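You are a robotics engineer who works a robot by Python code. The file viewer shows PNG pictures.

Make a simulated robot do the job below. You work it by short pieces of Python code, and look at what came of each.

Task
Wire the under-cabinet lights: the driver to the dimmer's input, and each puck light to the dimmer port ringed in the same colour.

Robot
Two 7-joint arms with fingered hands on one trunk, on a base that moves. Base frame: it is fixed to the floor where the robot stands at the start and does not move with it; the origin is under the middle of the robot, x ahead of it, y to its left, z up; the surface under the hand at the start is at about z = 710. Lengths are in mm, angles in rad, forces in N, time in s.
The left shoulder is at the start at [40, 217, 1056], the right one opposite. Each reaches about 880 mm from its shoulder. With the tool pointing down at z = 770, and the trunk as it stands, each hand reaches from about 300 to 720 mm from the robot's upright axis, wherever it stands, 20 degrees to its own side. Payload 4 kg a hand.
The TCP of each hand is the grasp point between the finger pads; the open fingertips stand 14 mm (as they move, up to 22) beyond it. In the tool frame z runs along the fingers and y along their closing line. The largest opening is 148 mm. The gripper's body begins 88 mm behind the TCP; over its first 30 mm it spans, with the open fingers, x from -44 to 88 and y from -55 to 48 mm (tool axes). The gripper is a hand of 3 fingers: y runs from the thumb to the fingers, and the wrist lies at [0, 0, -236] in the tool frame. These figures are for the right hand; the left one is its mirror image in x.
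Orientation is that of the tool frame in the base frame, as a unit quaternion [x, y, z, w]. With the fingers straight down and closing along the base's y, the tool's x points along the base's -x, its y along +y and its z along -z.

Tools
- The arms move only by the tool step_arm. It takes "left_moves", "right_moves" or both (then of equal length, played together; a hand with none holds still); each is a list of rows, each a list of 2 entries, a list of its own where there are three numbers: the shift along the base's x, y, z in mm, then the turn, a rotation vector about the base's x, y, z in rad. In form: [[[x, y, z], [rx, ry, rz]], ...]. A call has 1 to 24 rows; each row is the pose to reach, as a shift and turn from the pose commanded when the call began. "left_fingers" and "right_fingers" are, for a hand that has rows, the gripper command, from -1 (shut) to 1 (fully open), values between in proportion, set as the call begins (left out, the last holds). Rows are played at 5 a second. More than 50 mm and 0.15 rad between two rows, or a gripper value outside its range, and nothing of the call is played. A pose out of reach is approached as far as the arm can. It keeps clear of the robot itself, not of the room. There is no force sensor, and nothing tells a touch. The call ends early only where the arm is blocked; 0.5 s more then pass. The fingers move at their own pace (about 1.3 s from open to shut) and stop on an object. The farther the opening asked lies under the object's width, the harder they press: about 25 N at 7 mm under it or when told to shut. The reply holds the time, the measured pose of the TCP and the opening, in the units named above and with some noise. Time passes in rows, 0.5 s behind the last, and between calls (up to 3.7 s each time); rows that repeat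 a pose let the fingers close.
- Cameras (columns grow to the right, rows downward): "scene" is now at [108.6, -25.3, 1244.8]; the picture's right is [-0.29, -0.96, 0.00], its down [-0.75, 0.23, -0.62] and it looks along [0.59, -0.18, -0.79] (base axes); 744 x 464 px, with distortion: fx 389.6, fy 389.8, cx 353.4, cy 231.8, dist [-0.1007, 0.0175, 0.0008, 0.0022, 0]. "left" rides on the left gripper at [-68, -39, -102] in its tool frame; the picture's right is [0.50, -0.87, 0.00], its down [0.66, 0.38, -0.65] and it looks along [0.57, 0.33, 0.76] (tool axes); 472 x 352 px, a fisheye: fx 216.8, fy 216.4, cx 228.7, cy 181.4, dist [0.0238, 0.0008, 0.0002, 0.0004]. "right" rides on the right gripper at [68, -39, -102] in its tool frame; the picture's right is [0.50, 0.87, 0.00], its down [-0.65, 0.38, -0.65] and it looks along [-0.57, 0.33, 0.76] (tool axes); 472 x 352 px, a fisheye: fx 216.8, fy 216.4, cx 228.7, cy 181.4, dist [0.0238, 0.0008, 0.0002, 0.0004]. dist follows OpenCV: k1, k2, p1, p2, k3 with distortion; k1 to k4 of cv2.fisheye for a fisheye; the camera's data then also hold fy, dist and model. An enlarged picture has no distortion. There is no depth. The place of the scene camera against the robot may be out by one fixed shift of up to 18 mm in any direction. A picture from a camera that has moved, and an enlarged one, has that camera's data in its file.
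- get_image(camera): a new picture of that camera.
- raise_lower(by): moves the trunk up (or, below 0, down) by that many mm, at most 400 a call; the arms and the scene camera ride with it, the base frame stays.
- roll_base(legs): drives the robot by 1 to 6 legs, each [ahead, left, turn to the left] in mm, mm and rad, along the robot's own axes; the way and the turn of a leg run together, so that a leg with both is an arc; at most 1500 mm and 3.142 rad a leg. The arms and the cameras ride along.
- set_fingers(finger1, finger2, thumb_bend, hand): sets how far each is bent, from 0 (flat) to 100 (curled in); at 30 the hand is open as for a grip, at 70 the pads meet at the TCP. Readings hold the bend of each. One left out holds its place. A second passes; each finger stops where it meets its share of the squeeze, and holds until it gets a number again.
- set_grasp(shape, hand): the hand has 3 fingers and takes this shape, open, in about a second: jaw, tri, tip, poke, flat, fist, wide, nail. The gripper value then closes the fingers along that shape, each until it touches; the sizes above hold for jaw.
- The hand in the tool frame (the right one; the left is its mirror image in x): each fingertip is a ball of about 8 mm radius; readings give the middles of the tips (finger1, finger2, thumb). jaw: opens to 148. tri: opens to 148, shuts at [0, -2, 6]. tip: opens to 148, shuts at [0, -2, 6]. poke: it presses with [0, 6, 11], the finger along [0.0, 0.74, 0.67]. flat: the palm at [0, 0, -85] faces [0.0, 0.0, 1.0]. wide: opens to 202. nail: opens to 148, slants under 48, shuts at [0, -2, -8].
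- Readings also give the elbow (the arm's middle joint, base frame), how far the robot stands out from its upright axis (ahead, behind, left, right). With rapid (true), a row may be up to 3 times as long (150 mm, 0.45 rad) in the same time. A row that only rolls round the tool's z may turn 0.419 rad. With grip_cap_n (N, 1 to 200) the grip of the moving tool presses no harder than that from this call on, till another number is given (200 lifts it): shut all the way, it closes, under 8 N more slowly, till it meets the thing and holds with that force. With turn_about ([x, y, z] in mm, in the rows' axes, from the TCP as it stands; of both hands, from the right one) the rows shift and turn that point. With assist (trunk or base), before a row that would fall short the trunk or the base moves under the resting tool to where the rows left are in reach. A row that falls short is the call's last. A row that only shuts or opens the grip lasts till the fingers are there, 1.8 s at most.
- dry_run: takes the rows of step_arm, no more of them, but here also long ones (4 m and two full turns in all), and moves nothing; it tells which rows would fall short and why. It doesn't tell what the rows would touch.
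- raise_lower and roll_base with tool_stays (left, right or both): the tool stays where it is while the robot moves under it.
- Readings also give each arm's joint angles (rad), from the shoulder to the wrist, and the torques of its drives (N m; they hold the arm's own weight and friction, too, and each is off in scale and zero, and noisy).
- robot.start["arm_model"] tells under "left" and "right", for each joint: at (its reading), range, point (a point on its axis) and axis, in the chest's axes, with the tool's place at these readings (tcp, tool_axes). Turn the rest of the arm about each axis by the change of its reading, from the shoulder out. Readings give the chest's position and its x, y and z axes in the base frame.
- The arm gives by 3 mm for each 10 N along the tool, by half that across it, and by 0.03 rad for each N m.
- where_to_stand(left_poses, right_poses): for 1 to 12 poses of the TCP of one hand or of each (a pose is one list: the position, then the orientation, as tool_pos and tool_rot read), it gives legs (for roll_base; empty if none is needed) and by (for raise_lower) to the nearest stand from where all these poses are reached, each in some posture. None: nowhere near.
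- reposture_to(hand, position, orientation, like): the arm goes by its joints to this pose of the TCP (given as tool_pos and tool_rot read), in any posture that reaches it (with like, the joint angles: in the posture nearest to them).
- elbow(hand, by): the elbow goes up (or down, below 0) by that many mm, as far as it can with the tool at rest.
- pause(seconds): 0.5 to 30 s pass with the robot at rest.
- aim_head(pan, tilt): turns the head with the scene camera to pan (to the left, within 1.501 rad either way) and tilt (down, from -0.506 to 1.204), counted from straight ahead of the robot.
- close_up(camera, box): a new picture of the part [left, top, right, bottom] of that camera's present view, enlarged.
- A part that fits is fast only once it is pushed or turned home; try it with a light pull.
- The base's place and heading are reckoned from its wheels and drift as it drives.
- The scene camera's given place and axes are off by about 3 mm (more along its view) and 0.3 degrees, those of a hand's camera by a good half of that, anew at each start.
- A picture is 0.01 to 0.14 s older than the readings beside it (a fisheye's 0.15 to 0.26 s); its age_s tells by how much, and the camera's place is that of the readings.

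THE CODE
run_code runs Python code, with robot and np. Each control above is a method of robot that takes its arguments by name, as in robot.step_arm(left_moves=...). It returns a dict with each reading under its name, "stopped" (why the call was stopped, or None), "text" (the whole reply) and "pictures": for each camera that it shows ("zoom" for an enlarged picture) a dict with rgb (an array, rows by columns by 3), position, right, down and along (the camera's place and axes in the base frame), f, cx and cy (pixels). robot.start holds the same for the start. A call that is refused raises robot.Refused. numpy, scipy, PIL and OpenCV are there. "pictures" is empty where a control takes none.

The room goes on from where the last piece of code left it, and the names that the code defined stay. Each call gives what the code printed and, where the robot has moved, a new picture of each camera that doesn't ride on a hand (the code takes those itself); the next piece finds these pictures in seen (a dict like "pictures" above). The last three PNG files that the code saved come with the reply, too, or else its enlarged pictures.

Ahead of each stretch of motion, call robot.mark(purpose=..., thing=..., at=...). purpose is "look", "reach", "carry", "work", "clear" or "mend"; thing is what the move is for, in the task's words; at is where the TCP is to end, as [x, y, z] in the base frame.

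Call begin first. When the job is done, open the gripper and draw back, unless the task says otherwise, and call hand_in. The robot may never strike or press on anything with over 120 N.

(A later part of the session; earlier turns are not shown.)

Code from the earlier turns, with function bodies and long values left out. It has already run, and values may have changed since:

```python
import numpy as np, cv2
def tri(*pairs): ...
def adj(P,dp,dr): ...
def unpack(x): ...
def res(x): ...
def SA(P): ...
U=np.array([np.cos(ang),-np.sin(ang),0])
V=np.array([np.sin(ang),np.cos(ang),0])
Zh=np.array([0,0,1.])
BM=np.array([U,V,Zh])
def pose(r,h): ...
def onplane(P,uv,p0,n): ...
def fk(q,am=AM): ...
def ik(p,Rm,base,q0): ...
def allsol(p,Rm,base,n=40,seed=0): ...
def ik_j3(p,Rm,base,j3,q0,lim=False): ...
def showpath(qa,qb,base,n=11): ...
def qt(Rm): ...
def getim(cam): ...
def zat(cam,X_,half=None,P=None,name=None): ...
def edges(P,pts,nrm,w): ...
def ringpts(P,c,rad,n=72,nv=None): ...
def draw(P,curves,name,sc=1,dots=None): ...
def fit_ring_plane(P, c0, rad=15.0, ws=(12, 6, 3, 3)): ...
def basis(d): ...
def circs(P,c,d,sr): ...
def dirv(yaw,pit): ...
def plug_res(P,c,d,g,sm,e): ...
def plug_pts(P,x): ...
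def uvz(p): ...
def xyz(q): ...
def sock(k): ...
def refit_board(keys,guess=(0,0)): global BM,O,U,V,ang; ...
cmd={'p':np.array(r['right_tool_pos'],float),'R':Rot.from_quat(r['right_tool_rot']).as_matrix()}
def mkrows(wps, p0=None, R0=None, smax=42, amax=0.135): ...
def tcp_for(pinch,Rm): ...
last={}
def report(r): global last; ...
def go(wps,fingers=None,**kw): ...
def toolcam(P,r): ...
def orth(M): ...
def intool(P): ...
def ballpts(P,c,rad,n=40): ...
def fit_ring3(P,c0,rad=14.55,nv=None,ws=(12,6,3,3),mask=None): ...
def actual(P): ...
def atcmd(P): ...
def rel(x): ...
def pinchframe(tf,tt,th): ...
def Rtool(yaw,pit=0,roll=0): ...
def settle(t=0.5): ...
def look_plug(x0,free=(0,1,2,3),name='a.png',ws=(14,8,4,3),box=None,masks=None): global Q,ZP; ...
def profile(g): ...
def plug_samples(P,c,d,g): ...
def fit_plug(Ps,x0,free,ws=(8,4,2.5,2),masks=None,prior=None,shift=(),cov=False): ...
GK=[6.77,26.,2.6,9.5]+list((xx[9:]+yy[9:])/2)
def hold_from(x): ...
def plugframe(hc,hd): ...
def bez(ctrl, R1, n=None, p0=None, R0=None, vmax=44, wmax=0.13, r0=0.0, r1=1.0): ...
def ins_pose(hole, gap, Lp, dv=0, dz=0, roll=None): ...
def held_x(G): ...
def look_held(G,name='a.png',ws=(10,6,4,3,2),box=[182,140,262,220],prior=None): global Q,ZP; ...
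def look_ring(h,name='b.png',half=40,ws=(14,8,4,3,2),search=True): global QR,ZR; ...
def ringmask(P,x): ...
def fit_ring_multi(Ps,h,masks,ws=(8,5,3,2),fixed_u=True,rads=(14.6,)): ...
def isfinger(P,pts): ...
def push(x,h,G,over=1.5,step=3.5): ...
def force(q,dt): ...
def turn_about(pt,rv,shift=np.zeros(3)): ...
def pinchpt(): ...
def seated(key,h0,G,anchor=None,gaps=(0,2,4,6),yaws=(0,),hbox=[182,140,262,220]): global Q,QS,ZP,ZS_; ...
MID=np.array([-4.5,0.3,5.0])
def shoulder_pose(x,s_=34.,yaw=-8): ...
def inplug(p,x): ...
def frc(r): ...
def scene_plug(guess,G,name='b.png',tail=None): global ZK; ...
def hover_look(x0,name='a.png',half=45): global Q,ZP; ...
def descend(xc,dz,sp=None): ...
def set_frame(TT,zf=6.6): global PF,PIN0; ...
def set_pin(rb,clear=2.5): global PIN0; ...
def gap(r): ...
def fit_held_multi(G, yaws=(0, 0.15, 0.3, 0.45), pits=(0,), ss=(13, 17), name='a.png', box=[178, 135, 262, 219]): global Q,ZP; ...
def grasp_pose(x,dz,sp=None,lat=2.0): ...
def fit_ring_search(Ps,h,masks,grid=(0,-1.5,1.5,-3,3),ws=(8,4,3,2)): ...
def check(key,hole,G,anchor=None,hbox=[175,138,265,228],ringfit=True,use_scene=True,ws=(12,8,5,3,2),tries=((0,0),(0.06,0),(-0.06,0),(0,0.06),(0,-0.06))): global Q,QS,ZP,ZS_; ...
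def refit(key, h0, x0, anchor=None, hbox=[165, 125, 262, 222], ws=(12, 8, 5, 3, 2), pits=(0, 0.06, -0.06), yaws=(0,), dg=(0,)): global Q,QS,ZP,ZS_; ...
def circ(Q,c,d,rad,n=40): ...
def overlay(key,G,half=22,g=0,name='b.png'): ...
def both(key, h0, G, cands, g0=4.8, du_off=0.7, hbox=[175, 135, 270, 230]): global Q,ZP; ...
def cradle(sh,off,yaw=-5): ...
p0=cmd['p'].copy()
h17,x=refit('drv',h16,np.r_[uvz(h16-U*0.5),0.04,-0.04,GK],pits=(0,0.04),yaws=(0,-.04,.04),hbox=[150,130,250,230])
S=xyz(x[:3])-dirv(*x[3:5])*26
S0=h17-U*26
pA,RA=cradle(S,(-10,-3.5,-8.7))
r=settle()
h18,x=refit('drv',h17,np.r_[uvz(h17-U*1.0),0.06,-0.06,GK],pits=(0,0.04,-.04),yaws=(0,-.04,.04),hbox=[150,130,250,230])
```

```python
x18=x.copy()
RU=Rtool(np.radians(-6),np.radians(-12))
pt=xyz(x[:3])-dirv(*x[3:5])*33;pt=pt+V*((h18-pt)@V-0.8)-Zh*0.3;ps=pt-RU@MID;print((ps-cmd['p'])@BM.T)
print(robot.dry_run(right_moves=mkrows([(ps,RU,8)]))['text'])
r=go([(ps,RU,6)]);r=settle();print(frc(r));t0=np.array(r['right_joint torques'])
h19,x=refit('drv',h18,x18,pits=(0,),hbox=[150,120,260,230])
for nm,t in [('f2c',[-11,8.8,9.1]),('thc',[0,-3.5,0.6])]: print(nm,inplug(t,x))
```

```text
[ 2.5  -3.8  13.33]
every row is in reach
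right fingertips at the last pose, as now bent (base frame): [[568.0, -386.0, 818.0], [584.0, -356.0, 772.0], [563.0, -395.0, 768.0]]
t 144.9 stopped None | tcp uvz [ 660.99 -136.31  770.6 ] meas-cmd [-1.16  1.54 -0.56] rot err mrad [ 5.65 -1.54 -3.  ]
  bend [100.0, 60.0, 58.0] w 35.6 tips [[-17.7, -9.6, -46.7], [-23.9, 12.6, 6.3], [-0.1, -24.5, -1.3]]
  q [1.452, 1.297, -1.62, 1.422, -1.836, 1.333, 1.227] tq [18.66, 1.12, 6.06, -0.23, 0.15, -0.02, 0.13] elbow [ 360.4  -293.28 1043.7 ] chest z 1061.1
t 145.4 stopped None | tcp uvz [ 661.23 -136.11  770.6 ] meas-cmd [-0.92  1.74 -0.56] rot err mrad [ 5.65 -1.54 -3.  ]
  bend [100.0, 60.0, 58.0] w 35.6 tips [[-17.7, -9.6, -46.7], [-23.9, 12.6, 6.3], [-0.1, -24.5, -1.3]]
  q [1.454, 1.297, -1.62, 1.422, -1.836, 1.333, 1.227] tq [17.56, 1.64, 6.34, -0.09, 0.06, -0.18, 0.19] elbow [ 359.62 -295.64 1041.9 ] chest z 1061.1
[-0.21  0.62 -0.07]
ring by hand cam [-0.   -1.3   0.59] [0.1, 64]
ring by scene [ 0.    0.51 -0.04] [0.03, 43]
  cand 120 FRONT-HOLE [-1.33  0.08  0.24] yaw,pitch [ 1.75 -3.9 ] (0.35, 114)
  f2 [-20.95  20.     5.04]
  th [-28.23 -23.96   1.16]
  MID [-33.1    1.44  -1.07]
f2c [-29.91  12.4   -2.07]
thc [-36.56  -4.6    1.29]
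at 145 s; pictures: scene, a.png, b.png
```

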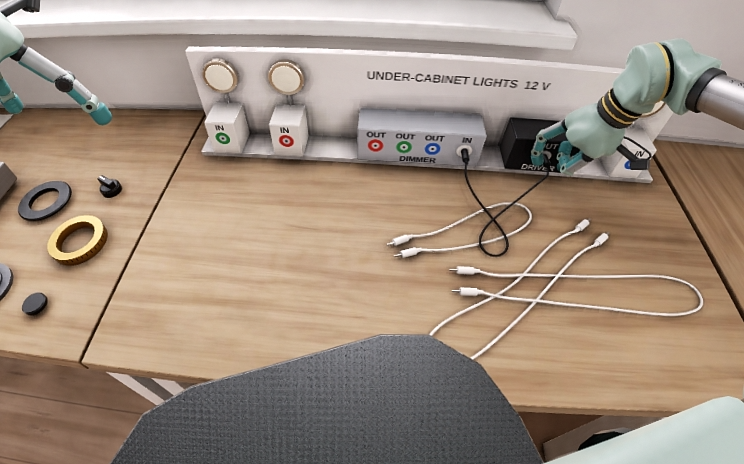

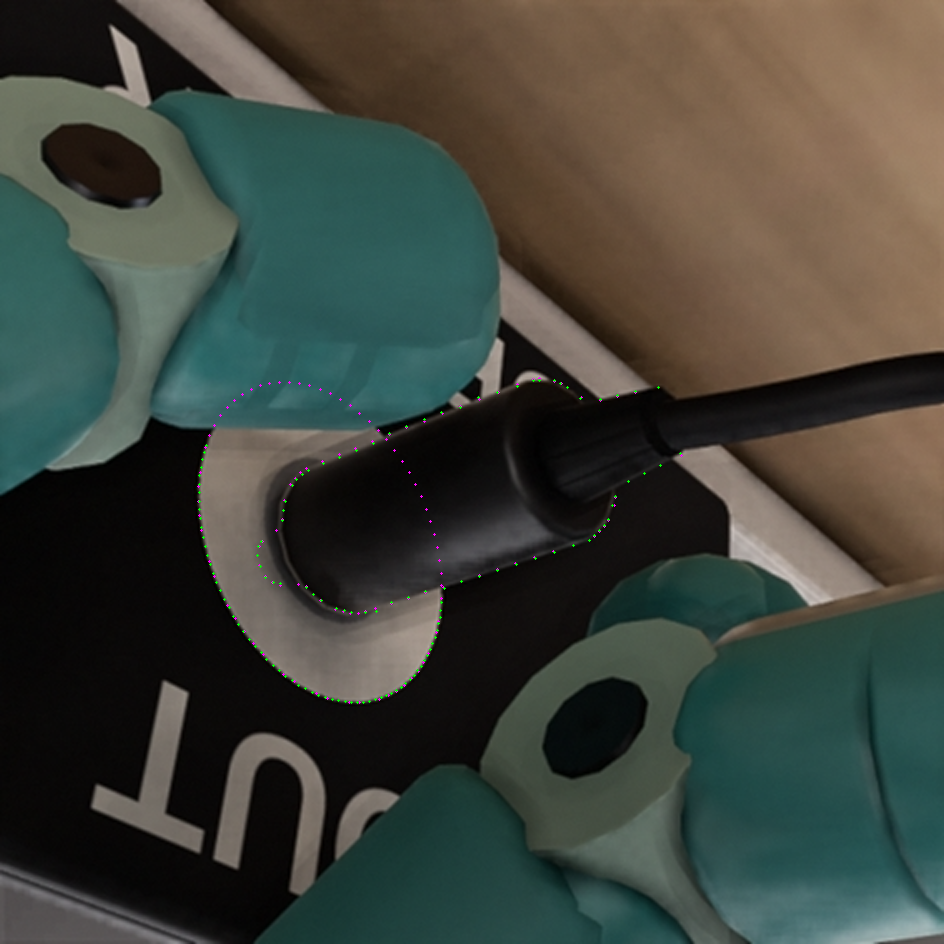

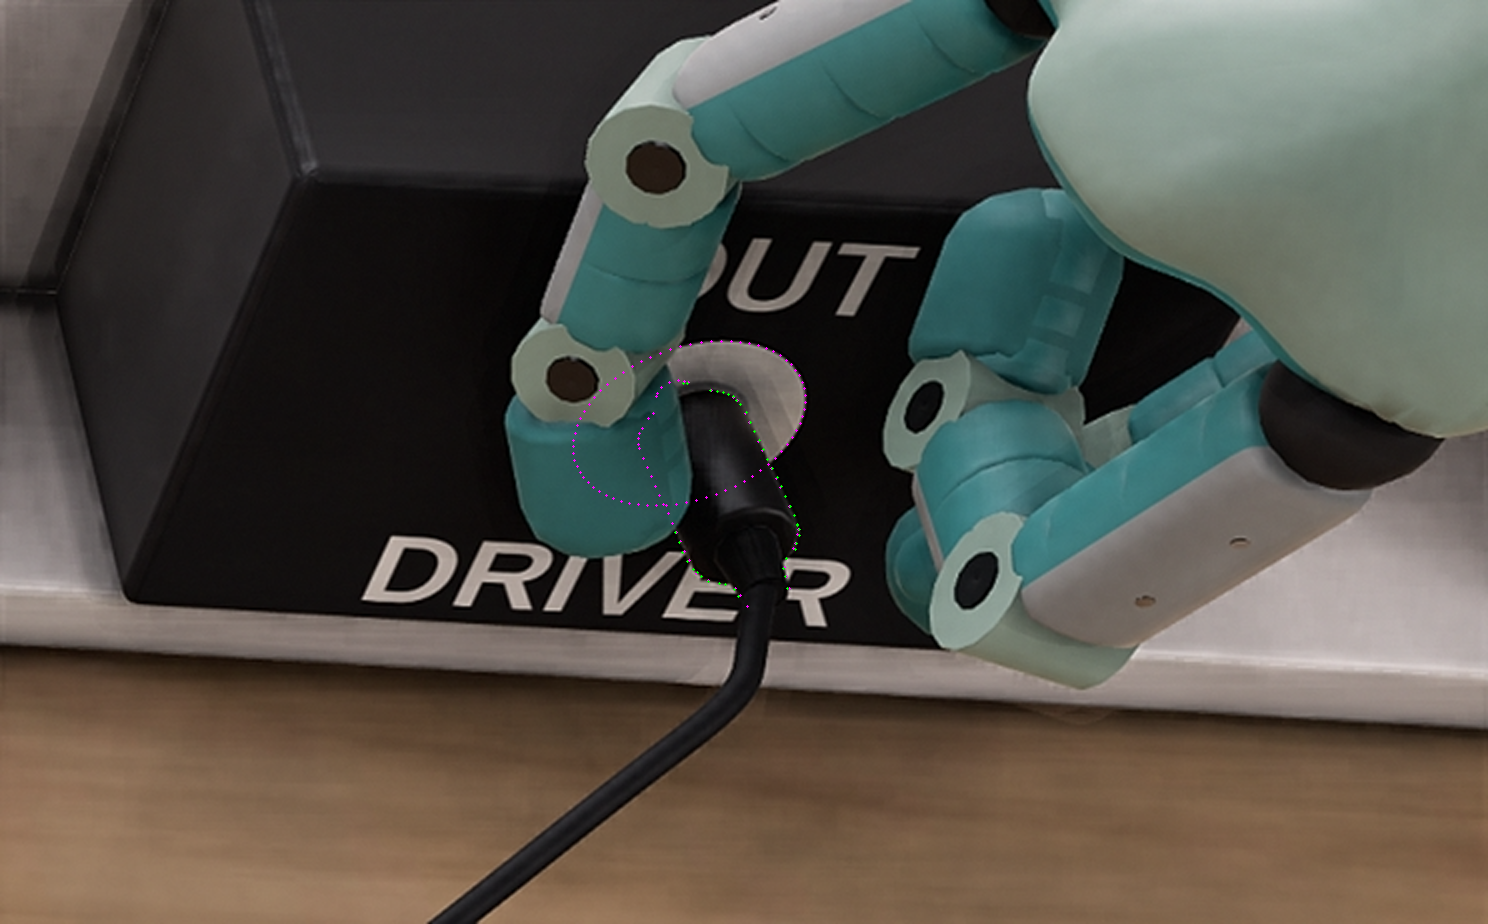

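```python
x19=x.copy()
r=go([(cmd['p']+U*1.5-V*1.7+Zh*0.5,cmd['R'],3)])
r=robot.set_fingers(finger2=70,thumb_bend=70,hand='right');report(r);print(gap(r))
assert gap(r)>16.5
p0=cmd['p'].copy()
r=go([(p0+U*3-Zh*2.2,cmd['R'],3.8),(p0+U*11-Zh*1.2,cmd['R'],2.7)]);r=settle();print(frc(r),gap(r))
hh=both('drv',h19,GK,[(1.3,0,0),(0,0,0)])
```

```text
t 146.1 stopped None | tcp uvz [ 662.55 -136.98  769.9 ] meas-cmd [-1.1   2.57 -1.76] rot err mrad [ 5.65 -1.54 -3.  ]
  bend [100.0, 60.0, 58.0] w 35.6 tips [[-17.7, -9.6, -46.7], [-23.9, 12.6, 6.3], [-0.1, -24.5, -1.3]]
  q [1.452, 1.295, -1.618, 1.414, -1.833, 1.335, 1.218] tq [17.71, 1.16, 6.42, -0.91, 0.09, 0.04, 0.18] elbow [ 359.17 -293.44 1045.6 ] chest z 1061.1
t 147.6 stopped None | tcp uvz [ 662.42 -137.46  769.9 ] meas-cmd [-1.23  2.09 -1.76] rot err mrad [ 5.65 -1.54 -3.  ]
  bend [100.0, 67.0, 73.0] w 34.7 tips [[-17.7, -9.6, -46.7], [-10.3, 6.6, 7.5], [-0.3, -1.9, -0.5]]
  q [1.452, 1.295, -1.618, 1.412, -1.833, 1.335, 1.216] tq [17.08, 2.06, 6.19, -0.06, -0.05, -0.16, 0.21] elbow [ 359.17 -293.44 1045.6 ] chest z 1061.1
15.370426148939398
Traceback (most recent call last):
  File "code114", line 4, in <module>
    assert gap(r)>16.5
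           ^^^^^^^^^^^
AssertionError
at 148 s; pictures: scene
```

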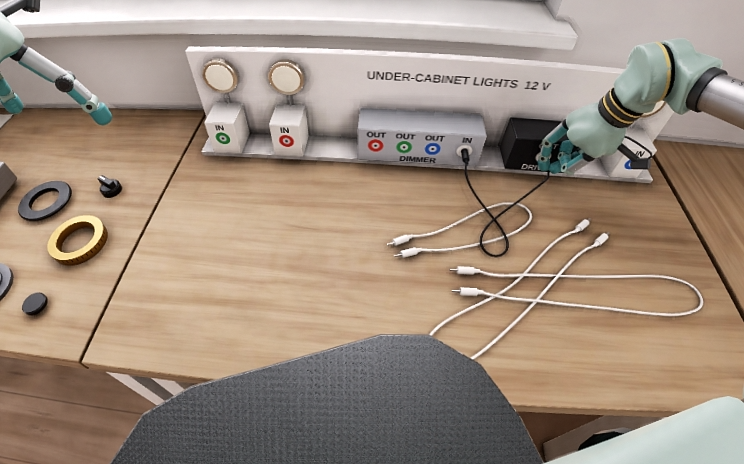

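```python
hh=both('drv',h19,GK,[(1.3,0,-3),(1.3,0,0)])
for nm,t in [('f2',last['right_fingertips'][1]),('th',last['right_fingertips'][2]),('MID',MID)]: print(' ',nm,inplug(t,np.r_[uvz(hh-U*1.3),0,0,GK]))
print(frc(last))
```

```text
hand ring [ 0.    0.16 -0.45] [0.13, 39]
scene ring [0.   0.39 0.02] [0.1, 53]
  f2 [-28.84   7.11   2.26]
  th [-35.4   -6.19   6.3 ]
  MID [-31.66  -1.35   2.39]
[-0.02 -0.51 -0.37]
at 148 s; pictures: a.png, b.png
```

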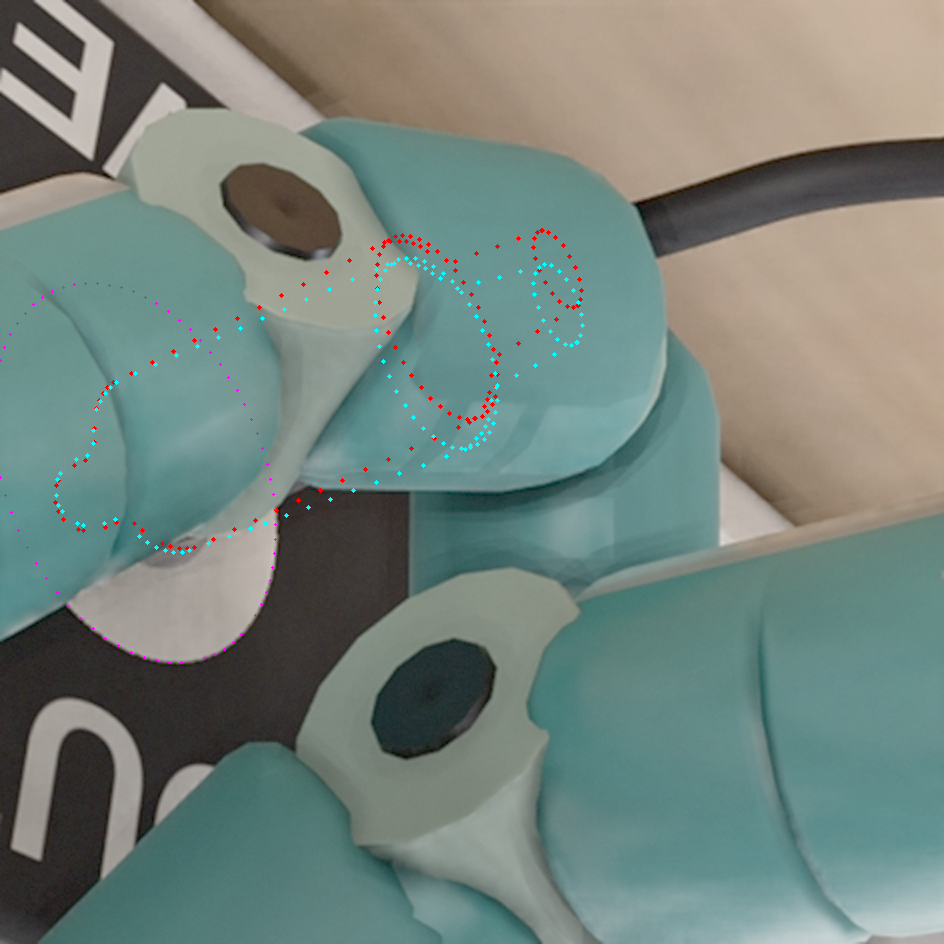

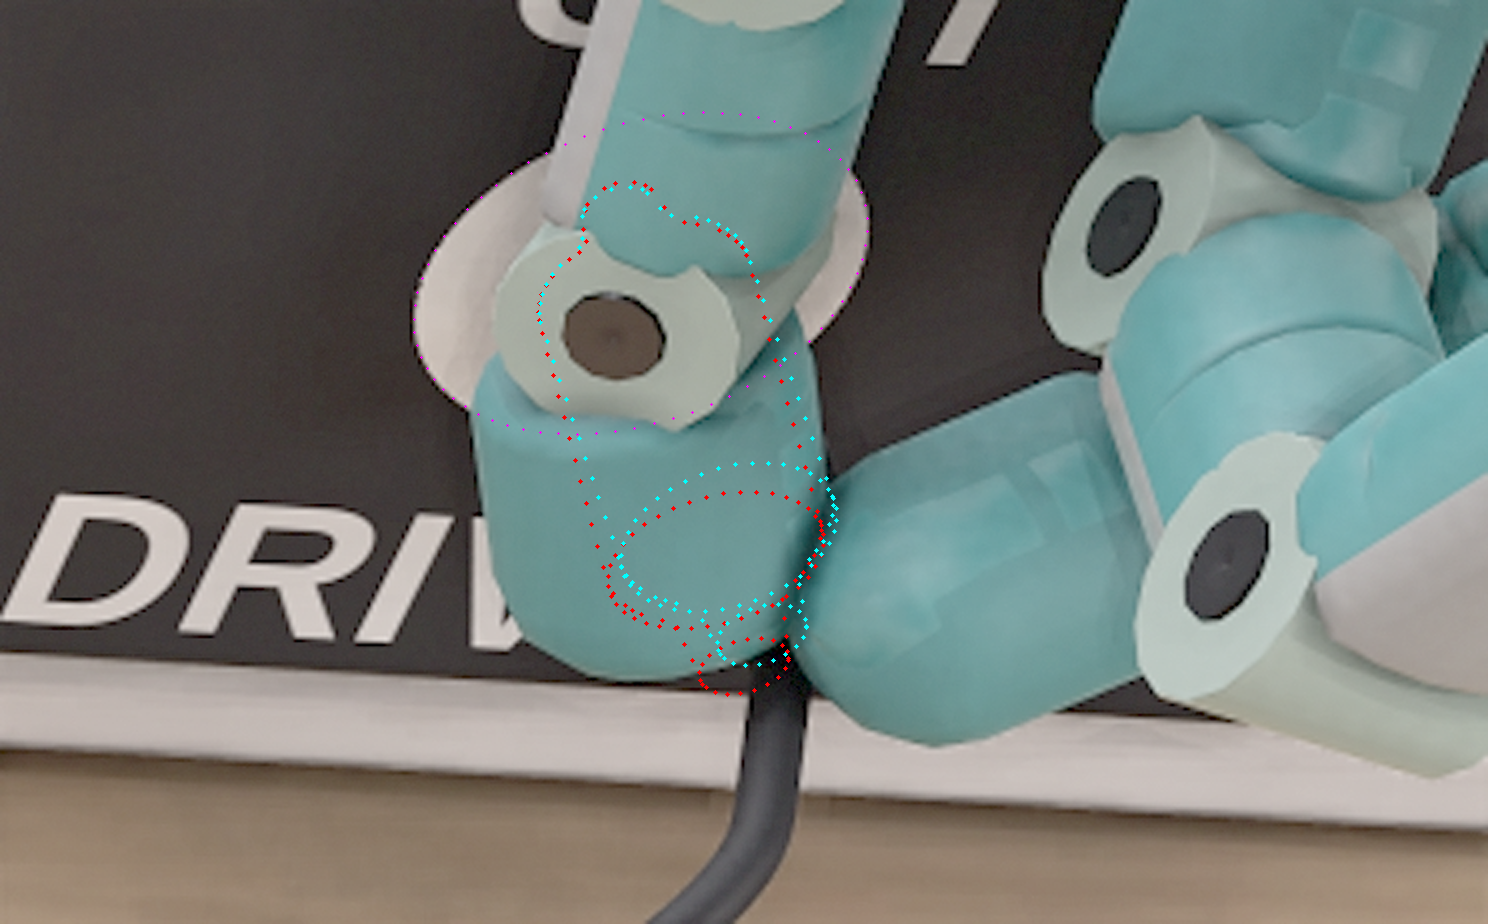

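```python
p0=cmd['p'].copy()
r=go([(p0+U*5+Zh*0.5+V*1.0,cmd['R'],2.7),(p0+U*11.5+Zh*3.8+V*1.8,cmd['R'],2.5)]);r=settle();print(frc(r),gap(r))
hh=both('drv',h19,GK,[(1.3,0,-3),(0,0,0)])
```

```text
t 149.3 stopped None | tcp uvz [ 674.27 -135.84  774.7 ] meas-cmd [-0.89  1.91 -0.76] rot err mrad [ 5.65 -1.54 -3.  ]
  bend [100.0, 68.0, 72.0] w 34.7 tips [[-17.7, -9.6, -46.7], [-8.9, 5.7, 6.0], [0.2, -2.7, -0.4]]
  q [1.461, 1.264, -1.614, 1.353, -1.826, 1.354, 1.182] tq [17.52, 1.73, 6.36, -0.64, -0.13, -0.16, 0.25] elbow [ 365.04 -284.42 1044.7 ] chest z 1061.1
t 149.8 stopped None | tcp uvz [ 674.14 -135.79  774.7 ] meas-cmd [-1.02  1.96 -0.76] rot err mrad [ 5.65 -1.54 -3.  ]
  bend [100.0, 68.0, 72.0] w 34.8 tips [[-17.7, -9.6, -46.7], [-8.9, 5.7, 6.0], [0.2, -2.7, -0.4]]
  q [1.461, 1.264, -1.614, 1.354, -1.827, 1.354, 1.183] tq [18.31, 1.47, 6.18, -0.35, -0.03, -0.02, 0.16] elbow [ 365.04 -284.42 1044.7 ] chest z 1061.1
[-0.71 -0.71  0.48] 13.940229553346674
hand ring [-0.    1.19  0.02] [0.13, 31]
scene ring [-0.    0.59 -0.05] [0.13, 37]
at 150 s; pictures: scene, a.png, b.png
```

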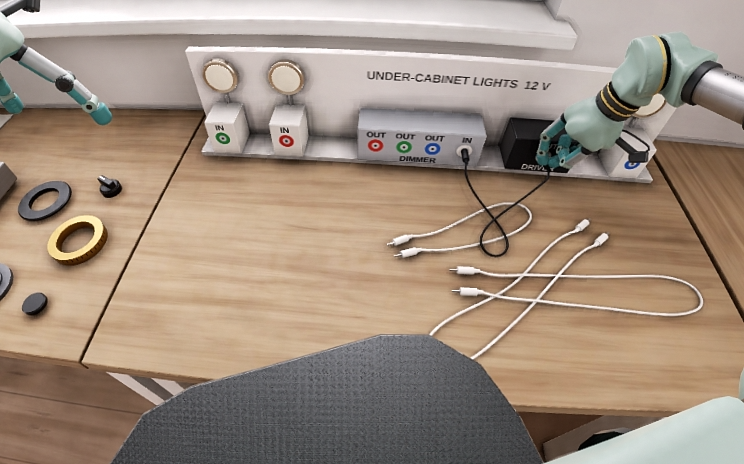

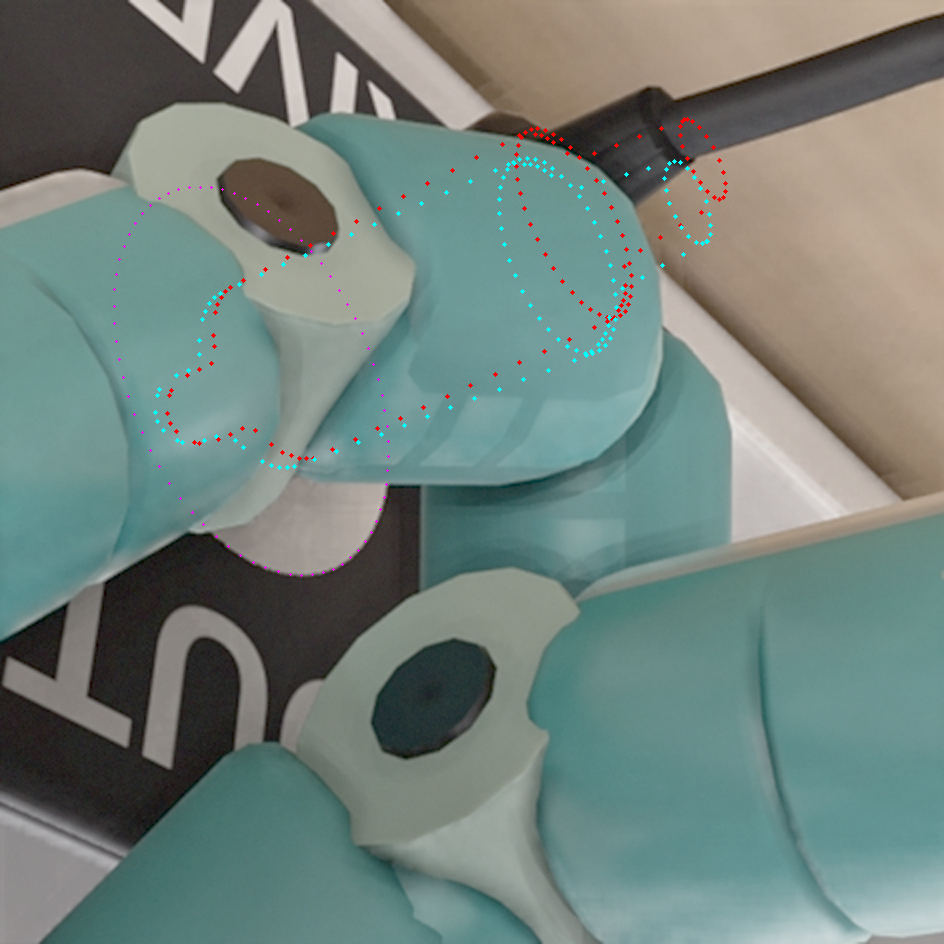

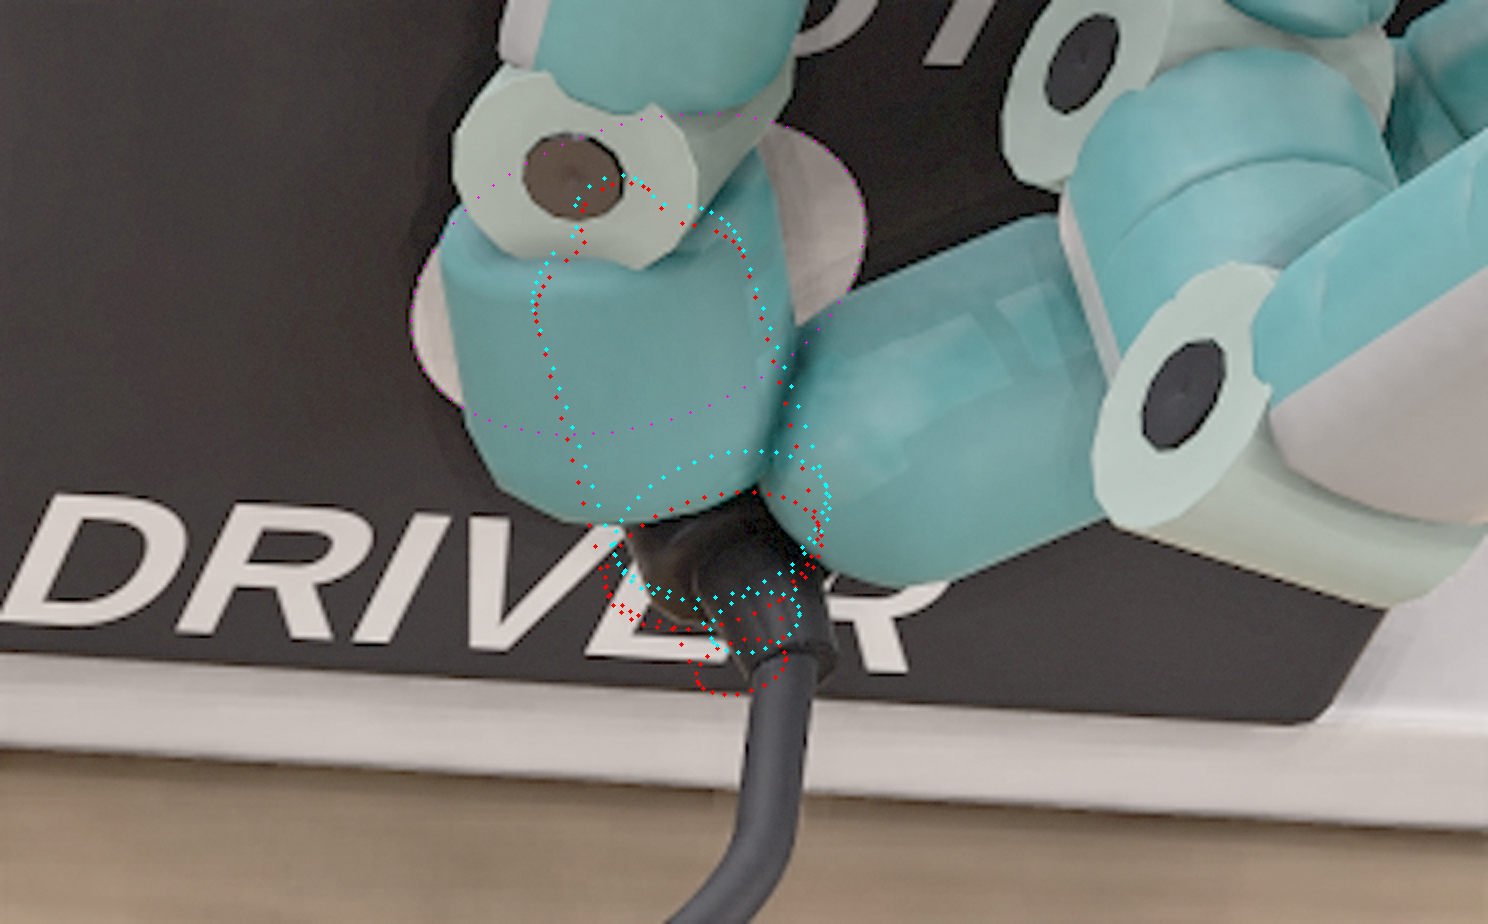

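```python
RC=Rtool(np.radians(-5))
pm=cmd['p']+cmd['R']@MID
r=go([(pm-U*16+Zh*0.5-V*2.5-RC@MID,RC,8)])
r=robot.set_fingers(finger2=60,thumb_bend=57,hand='right');report(r)
Sg=h19-U*27-V*2.5-Zh*2.3
r=go([cradle(Sg,(-9.5,-3.8,-9.3))+(9,)]);r=settle();t0=np.array(r['right_joint torques'])
h20,x=refit('drv',h19,np.r_[uvz(h19-U*1.0),0.08,0.07,GK],pits=(0,0.04,-.04),yaws=(0,-.04),hbox=[150,130,250,230])
```

```text
t 151.0 stopped None | tcp uvz [ 657.39 -139.15  774.3 ] meas-cmd [-1.17  1.12 -0.67] rot err mrad [ 1.19 -1.29  1.57]
  bend [100.0, 68.0, 71.0] w 34.7 tips [[-17.7, -9.6, -46.7], [-8.9, 5.7, 6.0], [0.2, -2.7, -0.4]]
  q [1.393, 1.414, -1.595, 1.651, -1.972, 1.089, 1.44] tq [14.06, 2.33, 6.9, -0.05, -0.08, -0.39, 0.17] elbow [ 325.81 -322.31 1041.3 ] chest z 1061.1
t 151.9 stopped None | tcp uvz [ 657.54 -138.99  774.4 ] meas-cmd [-1.02  1.29 -0.57] rot err mrad [ 2.97 -0.47  2.  ]
  bend [100.0, 60.0, 58.0] w 36.9 tips [[-17.7, -9.6, -46.7], [-22.3, 12.8, 4.8], [-0.4, -26.5, -0.5]]
  q [1.393, 1.412, -1.595, 1.649, -1.972, 1.091, 1.438] tq [14.87, 1.96, 7.26, 0.13, -0.07, -0.34, 0.14] elbow [ 325.81 -322.31 1041.3 ] chest z 1061.1
t 153.0 stopped None | tcp uvz [ 656.83 -144.22  756.7 ] meas-cmd [-2.68  0.45 -0.44] rot err mrad [1.96 1.7  1.93]
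  bend [100.0, 60.0, 57.0] w 35.1 tips [[-17.7, -9.6, -46.7], [-22.3, 12.8, 4.8], [0.6, -25.5, -1.6]]
  q [1.353, 1.405, -1.602, 1.625, -1.953, 1.031, 1.44] tq [14.17, 1.98, 6.52, 0.06, -0.04, -0.41, 0.23] elbow [ 329.41 -318.93 1043.2 ] chest z 1061.1
t 153.5 stopped None | tcp uvz [ 656.68 -144.39  756.4 ] meas-cmd [-2.83  0.29 -0.74] rot err mrad [ 2.35  1.89 -0.01]
  bend [100.0, 60.0, 57.0] w 35.1 tips [[-17.7, -9.6, -46.7], [-22.3, 12.8, 4.8], [0.6, -25.5, -1.6]]
  q [1.351, 1.405, -1.604, 1.625, -1.953, 1.031, 1.44] tq [15.02, 2.56, 6.63, -0.47, -0.08, -0.34, 0.21] elbow [ 329.41 -318.93 1043.2 ] chest z 1061.1
ring by hand cam [ 0.    0.76 -0.08] [0.42, 96]
ring by scene [-0.    0.61 -0.05] [0.1, 36]
  cand 76 FRONT-HOLE [-1.2  -0.02 -0.46] yaw,pitch [3.57 2.14] (0.48, 82)
  cand 76 FRONT-HOLE [-1.2  -0.02 -0.46] yaw,pitch [3.57 2.14] (0.48, 82)
  cand 76 FRONT-HOLE [-1.2  -0.02 -0.46] yaw,pitch [3.57 2.14] (0.48, 82)
  f2 [-26.25  13.07  -2.19]
  th [-32.14 -31.44  -6.3 ]
  MID [-36.06  -4.83  -9.72]
at 154 s; pictures: scene, a.png, b.png
```

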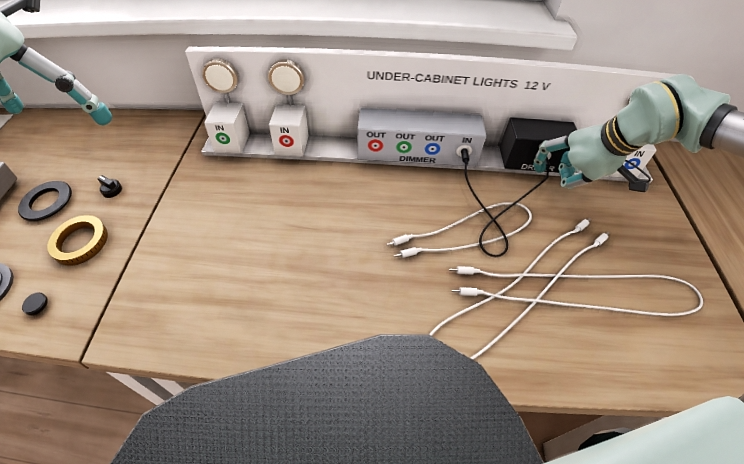

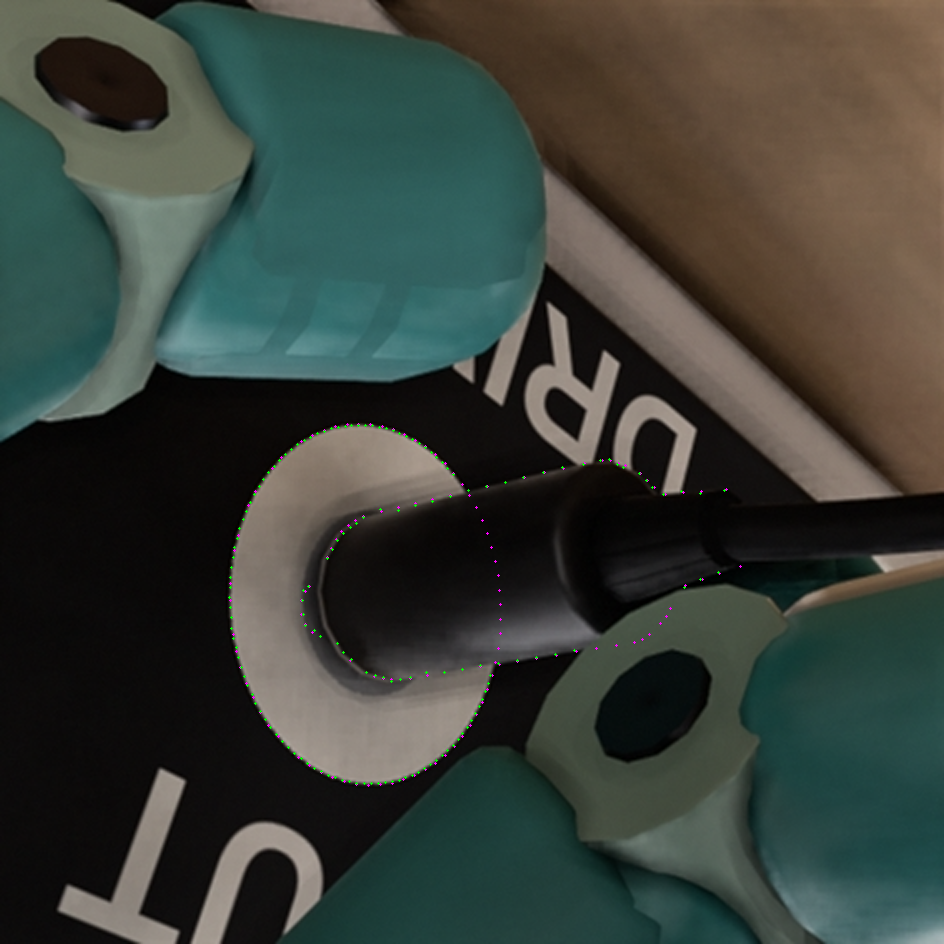

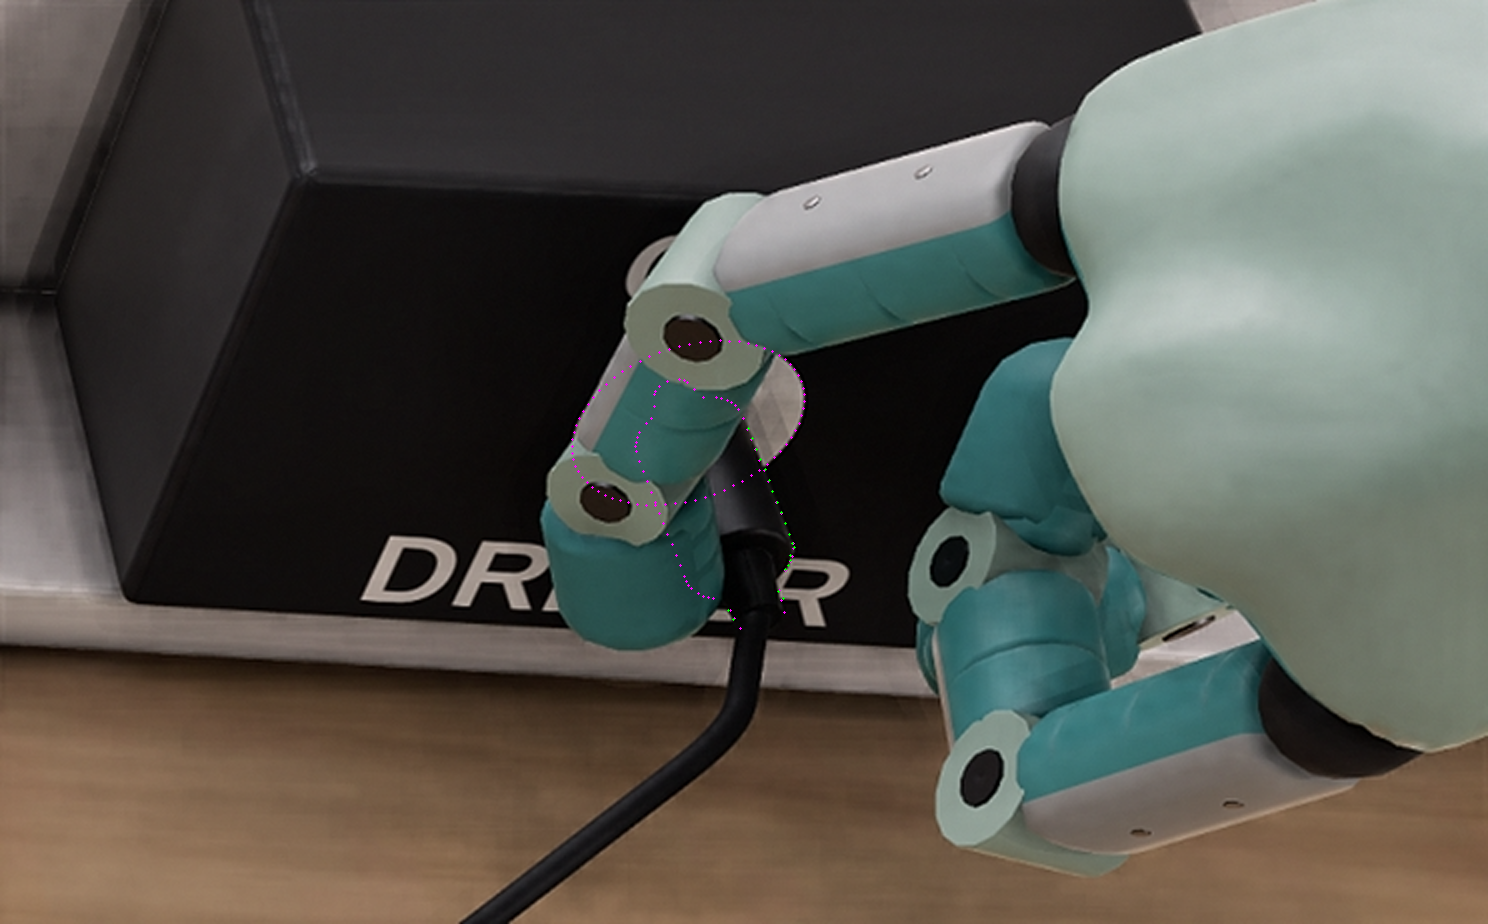

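```python
S0=h20-U*26
r=go([cradle(S0,(-13,-3.0,-11.5))+(6,)])
r=robot.set_fingers(finger2=70,thumb_bend=70,hand='right');report(r);print(gap(r))
r=go([cradle(S0,(-3,-4.0,-10.5))+(4,),cradle(S0,(4,-3.3,-9.0))+(2.5,)]);r=settle();print(frc(r),gap(r))
hh=both('drv',h20,GK,[(1.2,-2.2,-1.8),(0,0,0)])
```

```text
t 154.4 stopped None | tcp uvz [ 656.61 -137.74  757.1 ] meas-cmd [-0.41  2.88 -0.06] rot err mrad [ 2.35  1.89 -0.01]
  bend [100.0, 60.0, 57.0] w 35.1 tips [[-17.7, -9.6, -46.7], [-22.3, 12.8, 4.8], [0.6, -25.5, -1.6]]
  q [1.351, 1.403, -1.602, 1.641, -1.967, 1.035, 1.461] tq [15.08, 2.59, 6.57, 0.51, -0.12, -0.31, 0.15] elbow [ 329.41 -318.93 1043.2 ] chest z 1061.1
t 155.3 stopped None | tcp uvz [ 656.74 -137.26  757.5 ] meas-cmd [-0.28  3.36  0.34] rot err mrad [0.18 0.88 1.5 ]
  bend [100.0, 66.0, 71.0] w 34.9 tips [[-17.7, -9.6, -46.7], [-10.7, 7.1, 7.9], [0.0, -3.9, 0.4]]
  q [1.351, 1.405, -1.602, 1.641, -1.967, 1.033, 1.461] tq [14.14, 2.7, 5.97, -0.52, 0.01, 0.23, 0.12] elbow [ 329.41 -318.93 1043.2 ] chest z 1059.9
17.08039812182374
t 157.2 stopped None | tcp uvz [ 666.6  -139.02  756.3 ] meas-cmd [-7.42  1.9  -3.36] rot err mrad [-1.7   8.6   4.01]
  bend [100.0, 68.0, 73.0] w 33.2 tips [[-17.7, -9.6, -46.7], [-7.4, 5.5, 6.2], [0.3, 0.0, -2.7]]
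  q [1.354, 1.37, -1.595, 1.576, -1.939, 1.054, 1.407] tq [22.56, 2.5, 10.3, -4.51, -1.28, -3.31, 0.34] elbow [ 337.13 -312.93 1038.5 ] chest z 1060.7
t 157.9 stopped None | tcp uvz [ 668.47 -137.51  758.5 ] meas-cmd [-5.54  3.4  -1.16] rot err mrad [2.27 8.27 6.8 ]
  bend [100.0, 69.0, 72.0] w 35.5 tips [[-17.7, -9.6, -46.7], [-6.2, 8.1, 6.6], [-0.3, -4.4, 0.3]]
  q [1.356, 1.368, -1.593, 1.571, -1.939, 1.054, 1.405] tq [20.53, 2.61, 9.24, -2.3, -0.74, -2.16, 0.23] elbow [ 338.58 -310.09 1034.4 ] chest z 1060.4
[7.95 0.54 3.63] 15.190457530963313
hand ring [0.   1.14 0.25] [0.09, 44]
scene ring [0.   0.64 0.08] [0.09, 53]
at 158 s; pictures: scene, a.png, b.png
```

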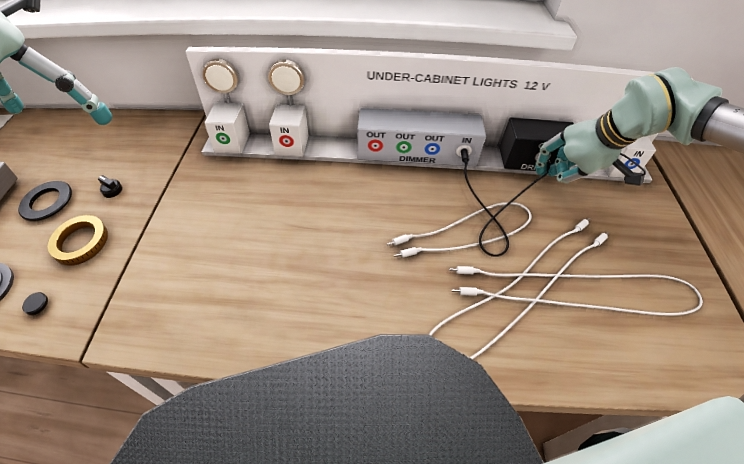

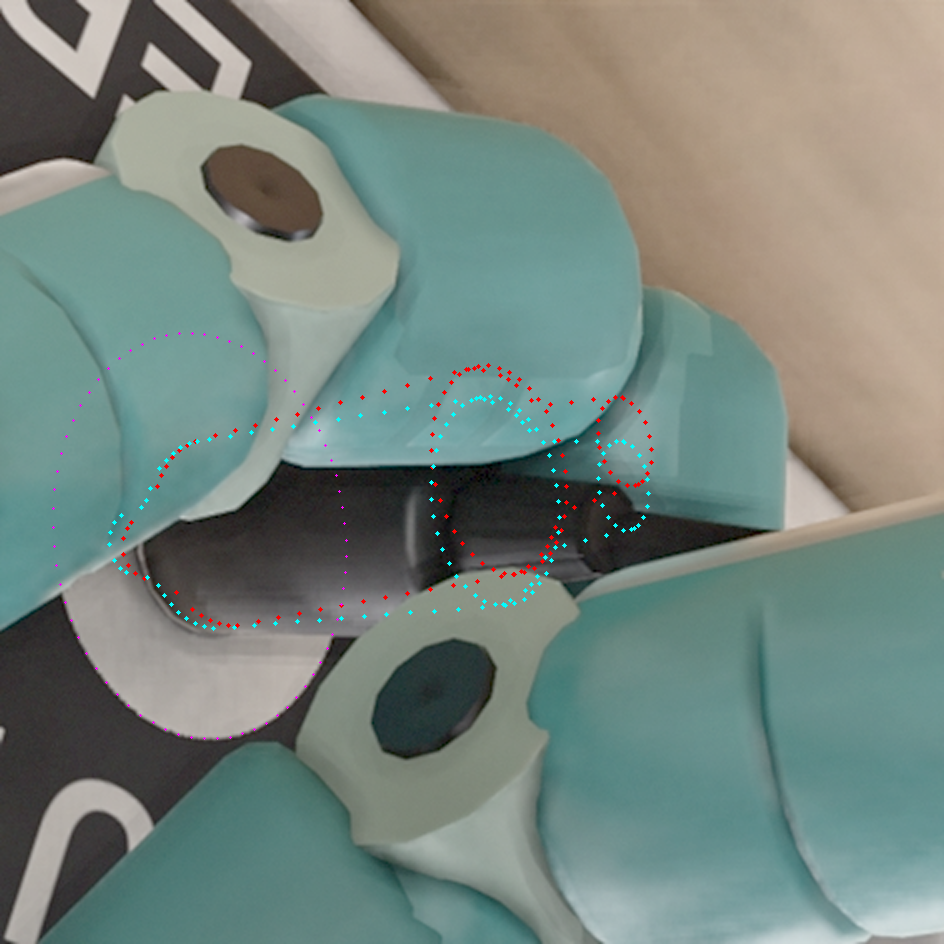

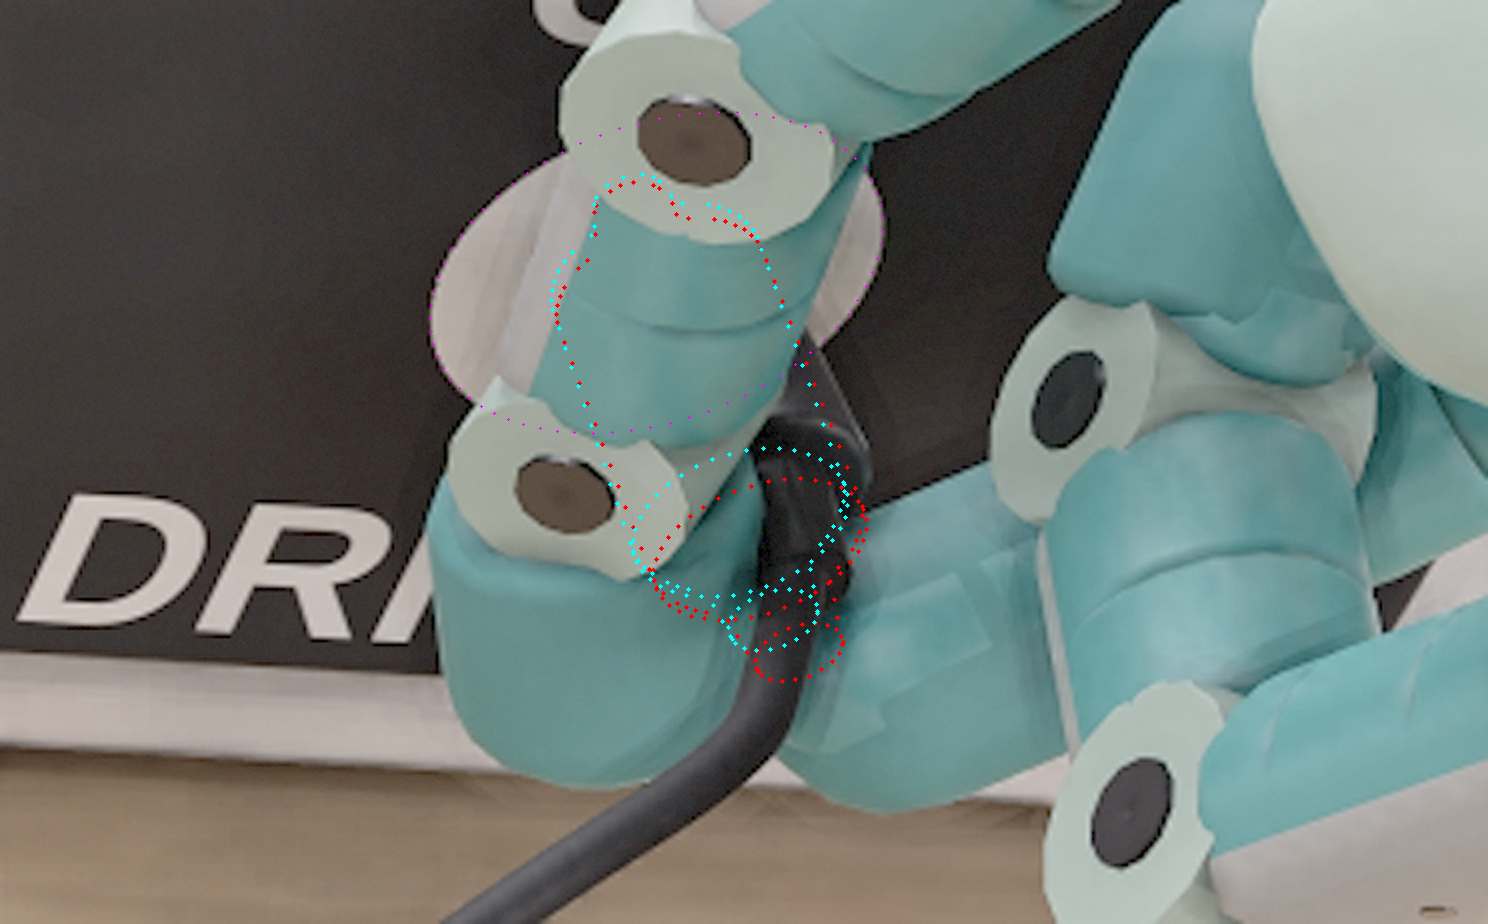

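```python
robot.mark(purpose='clear',thing='black driver cable, plug in the driver output',at=[float(v) for v in cradle(S0,(-17,-1.5,-14))[0]])
r=go([cradle(S0,(-5,-2.5,-12.5))+(5,),cradle(S0,(-17,-1.0,-14))+(6,)]);print(frc(r))
r=robot.set_fingers(finger2=61,thumb_bend=57,hand='right');report(r);r=settle()
h21,x=refit('drv',h20,np.r_[uvz(h20-U*0.7),0.02,-0.06,GK],pits=(0,0.04),yaws=(0,-.04,.04),hbox=[150,130,250,230])
```

```text
t 159.7 stopped None | tcp uvz [ 652.87 -137.84  753.6 ] meas-cmd [-0.14  0.78 -1.06] rot err mrad [-2.01  2.03 -0.86]
  bend [100.0, 68.0, 73.0] w 33.9 tips [[-17.7, -9.6, -46.7], [-11.2, 2.6, 6.6], [0.0, -1.4, -1.3]]
  q [1.337, 1.408, -1.593, 1.658, -1.981, 1.03, 1.48] tq [14.55, 2.52, 6.32, 0.4, -0.01, -0.36, 0.23] elbow [ 324.9  -321.38 1037.6 ] chest z 1060.2
[ 0.04  0.7  -0.67]
t 160.7 stopped None | tcp uvz [ 651.3  -136.31  753.9 ] meas-cmd [-1.72  2.31 -0.76] rot err mrad [ 3.36 -0.28  0.05]
  bend [100.0, 61.0, 58.0] w 36.4 tips [[-17.7, -9.6, -46.7], [-21.0, 12.1, 5.8], [-0.8, -26.1, 1.0]]
  q [1.337, 1.408, -1.593, 1.658, -1.981, 1.03, 1.48] tq [14.57, 2.72, 6.3, -0.47, -0.12, -0.36, 0.21] elbow [ 324.9  -321.38 1037.6 ] chest z 1060.2
t 161.2 stopped None | tcp uvz [ 651.39 -136.28  753.8 ] meas-cmd [-1.63  2.34 -0.86] rot err mrad [ 3.36 -0.28  0.05]
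  bend [100.0, 61.0, 57.0] w 35.5 tips [[-17.7, -9.6, -46.7], [-21.0, 12.1, 5.8], [0.0, -25.6, -0.8]]
  q [1.337, 1.408, -1.593, 1.658, -1.981, 1.03, 1.48] tq [14.57, 2.56, 6.34, -0.46, -0.04, -0.34, 0.15] elbow [ 324.9  -321.38 1037.6 ] chest z 1060.2
ring by hand cam [ 0.    0.41 -1.22] [0.17, 96]
ring by scene [ 0.    0.52 -0.09] [0.07, 15]
  cand 102 FRONT-HOLE [-0.83 -0.01  0.03] yaw,pitch [ 4.15 -2.4 ] (0.43, 105)
  cand 102 FRONT-HOLE [-0.83 -0.01  0.03] yaw,pitch [ 4.15 -2.4 ] (0.43, 105)
  cand 100 FRONT-HOLE [-0.8   0.02  0.02] yaw,pitch [ 4.22 -2.49] (0.46, 106)
  f2 [-32.57  18.53  -7.76]
  th [-37.35 -24.72 -11.29]
  MID [-41.59   1.66 -14.57]
at 161 s; pictures: scene, a.png, b.png
```

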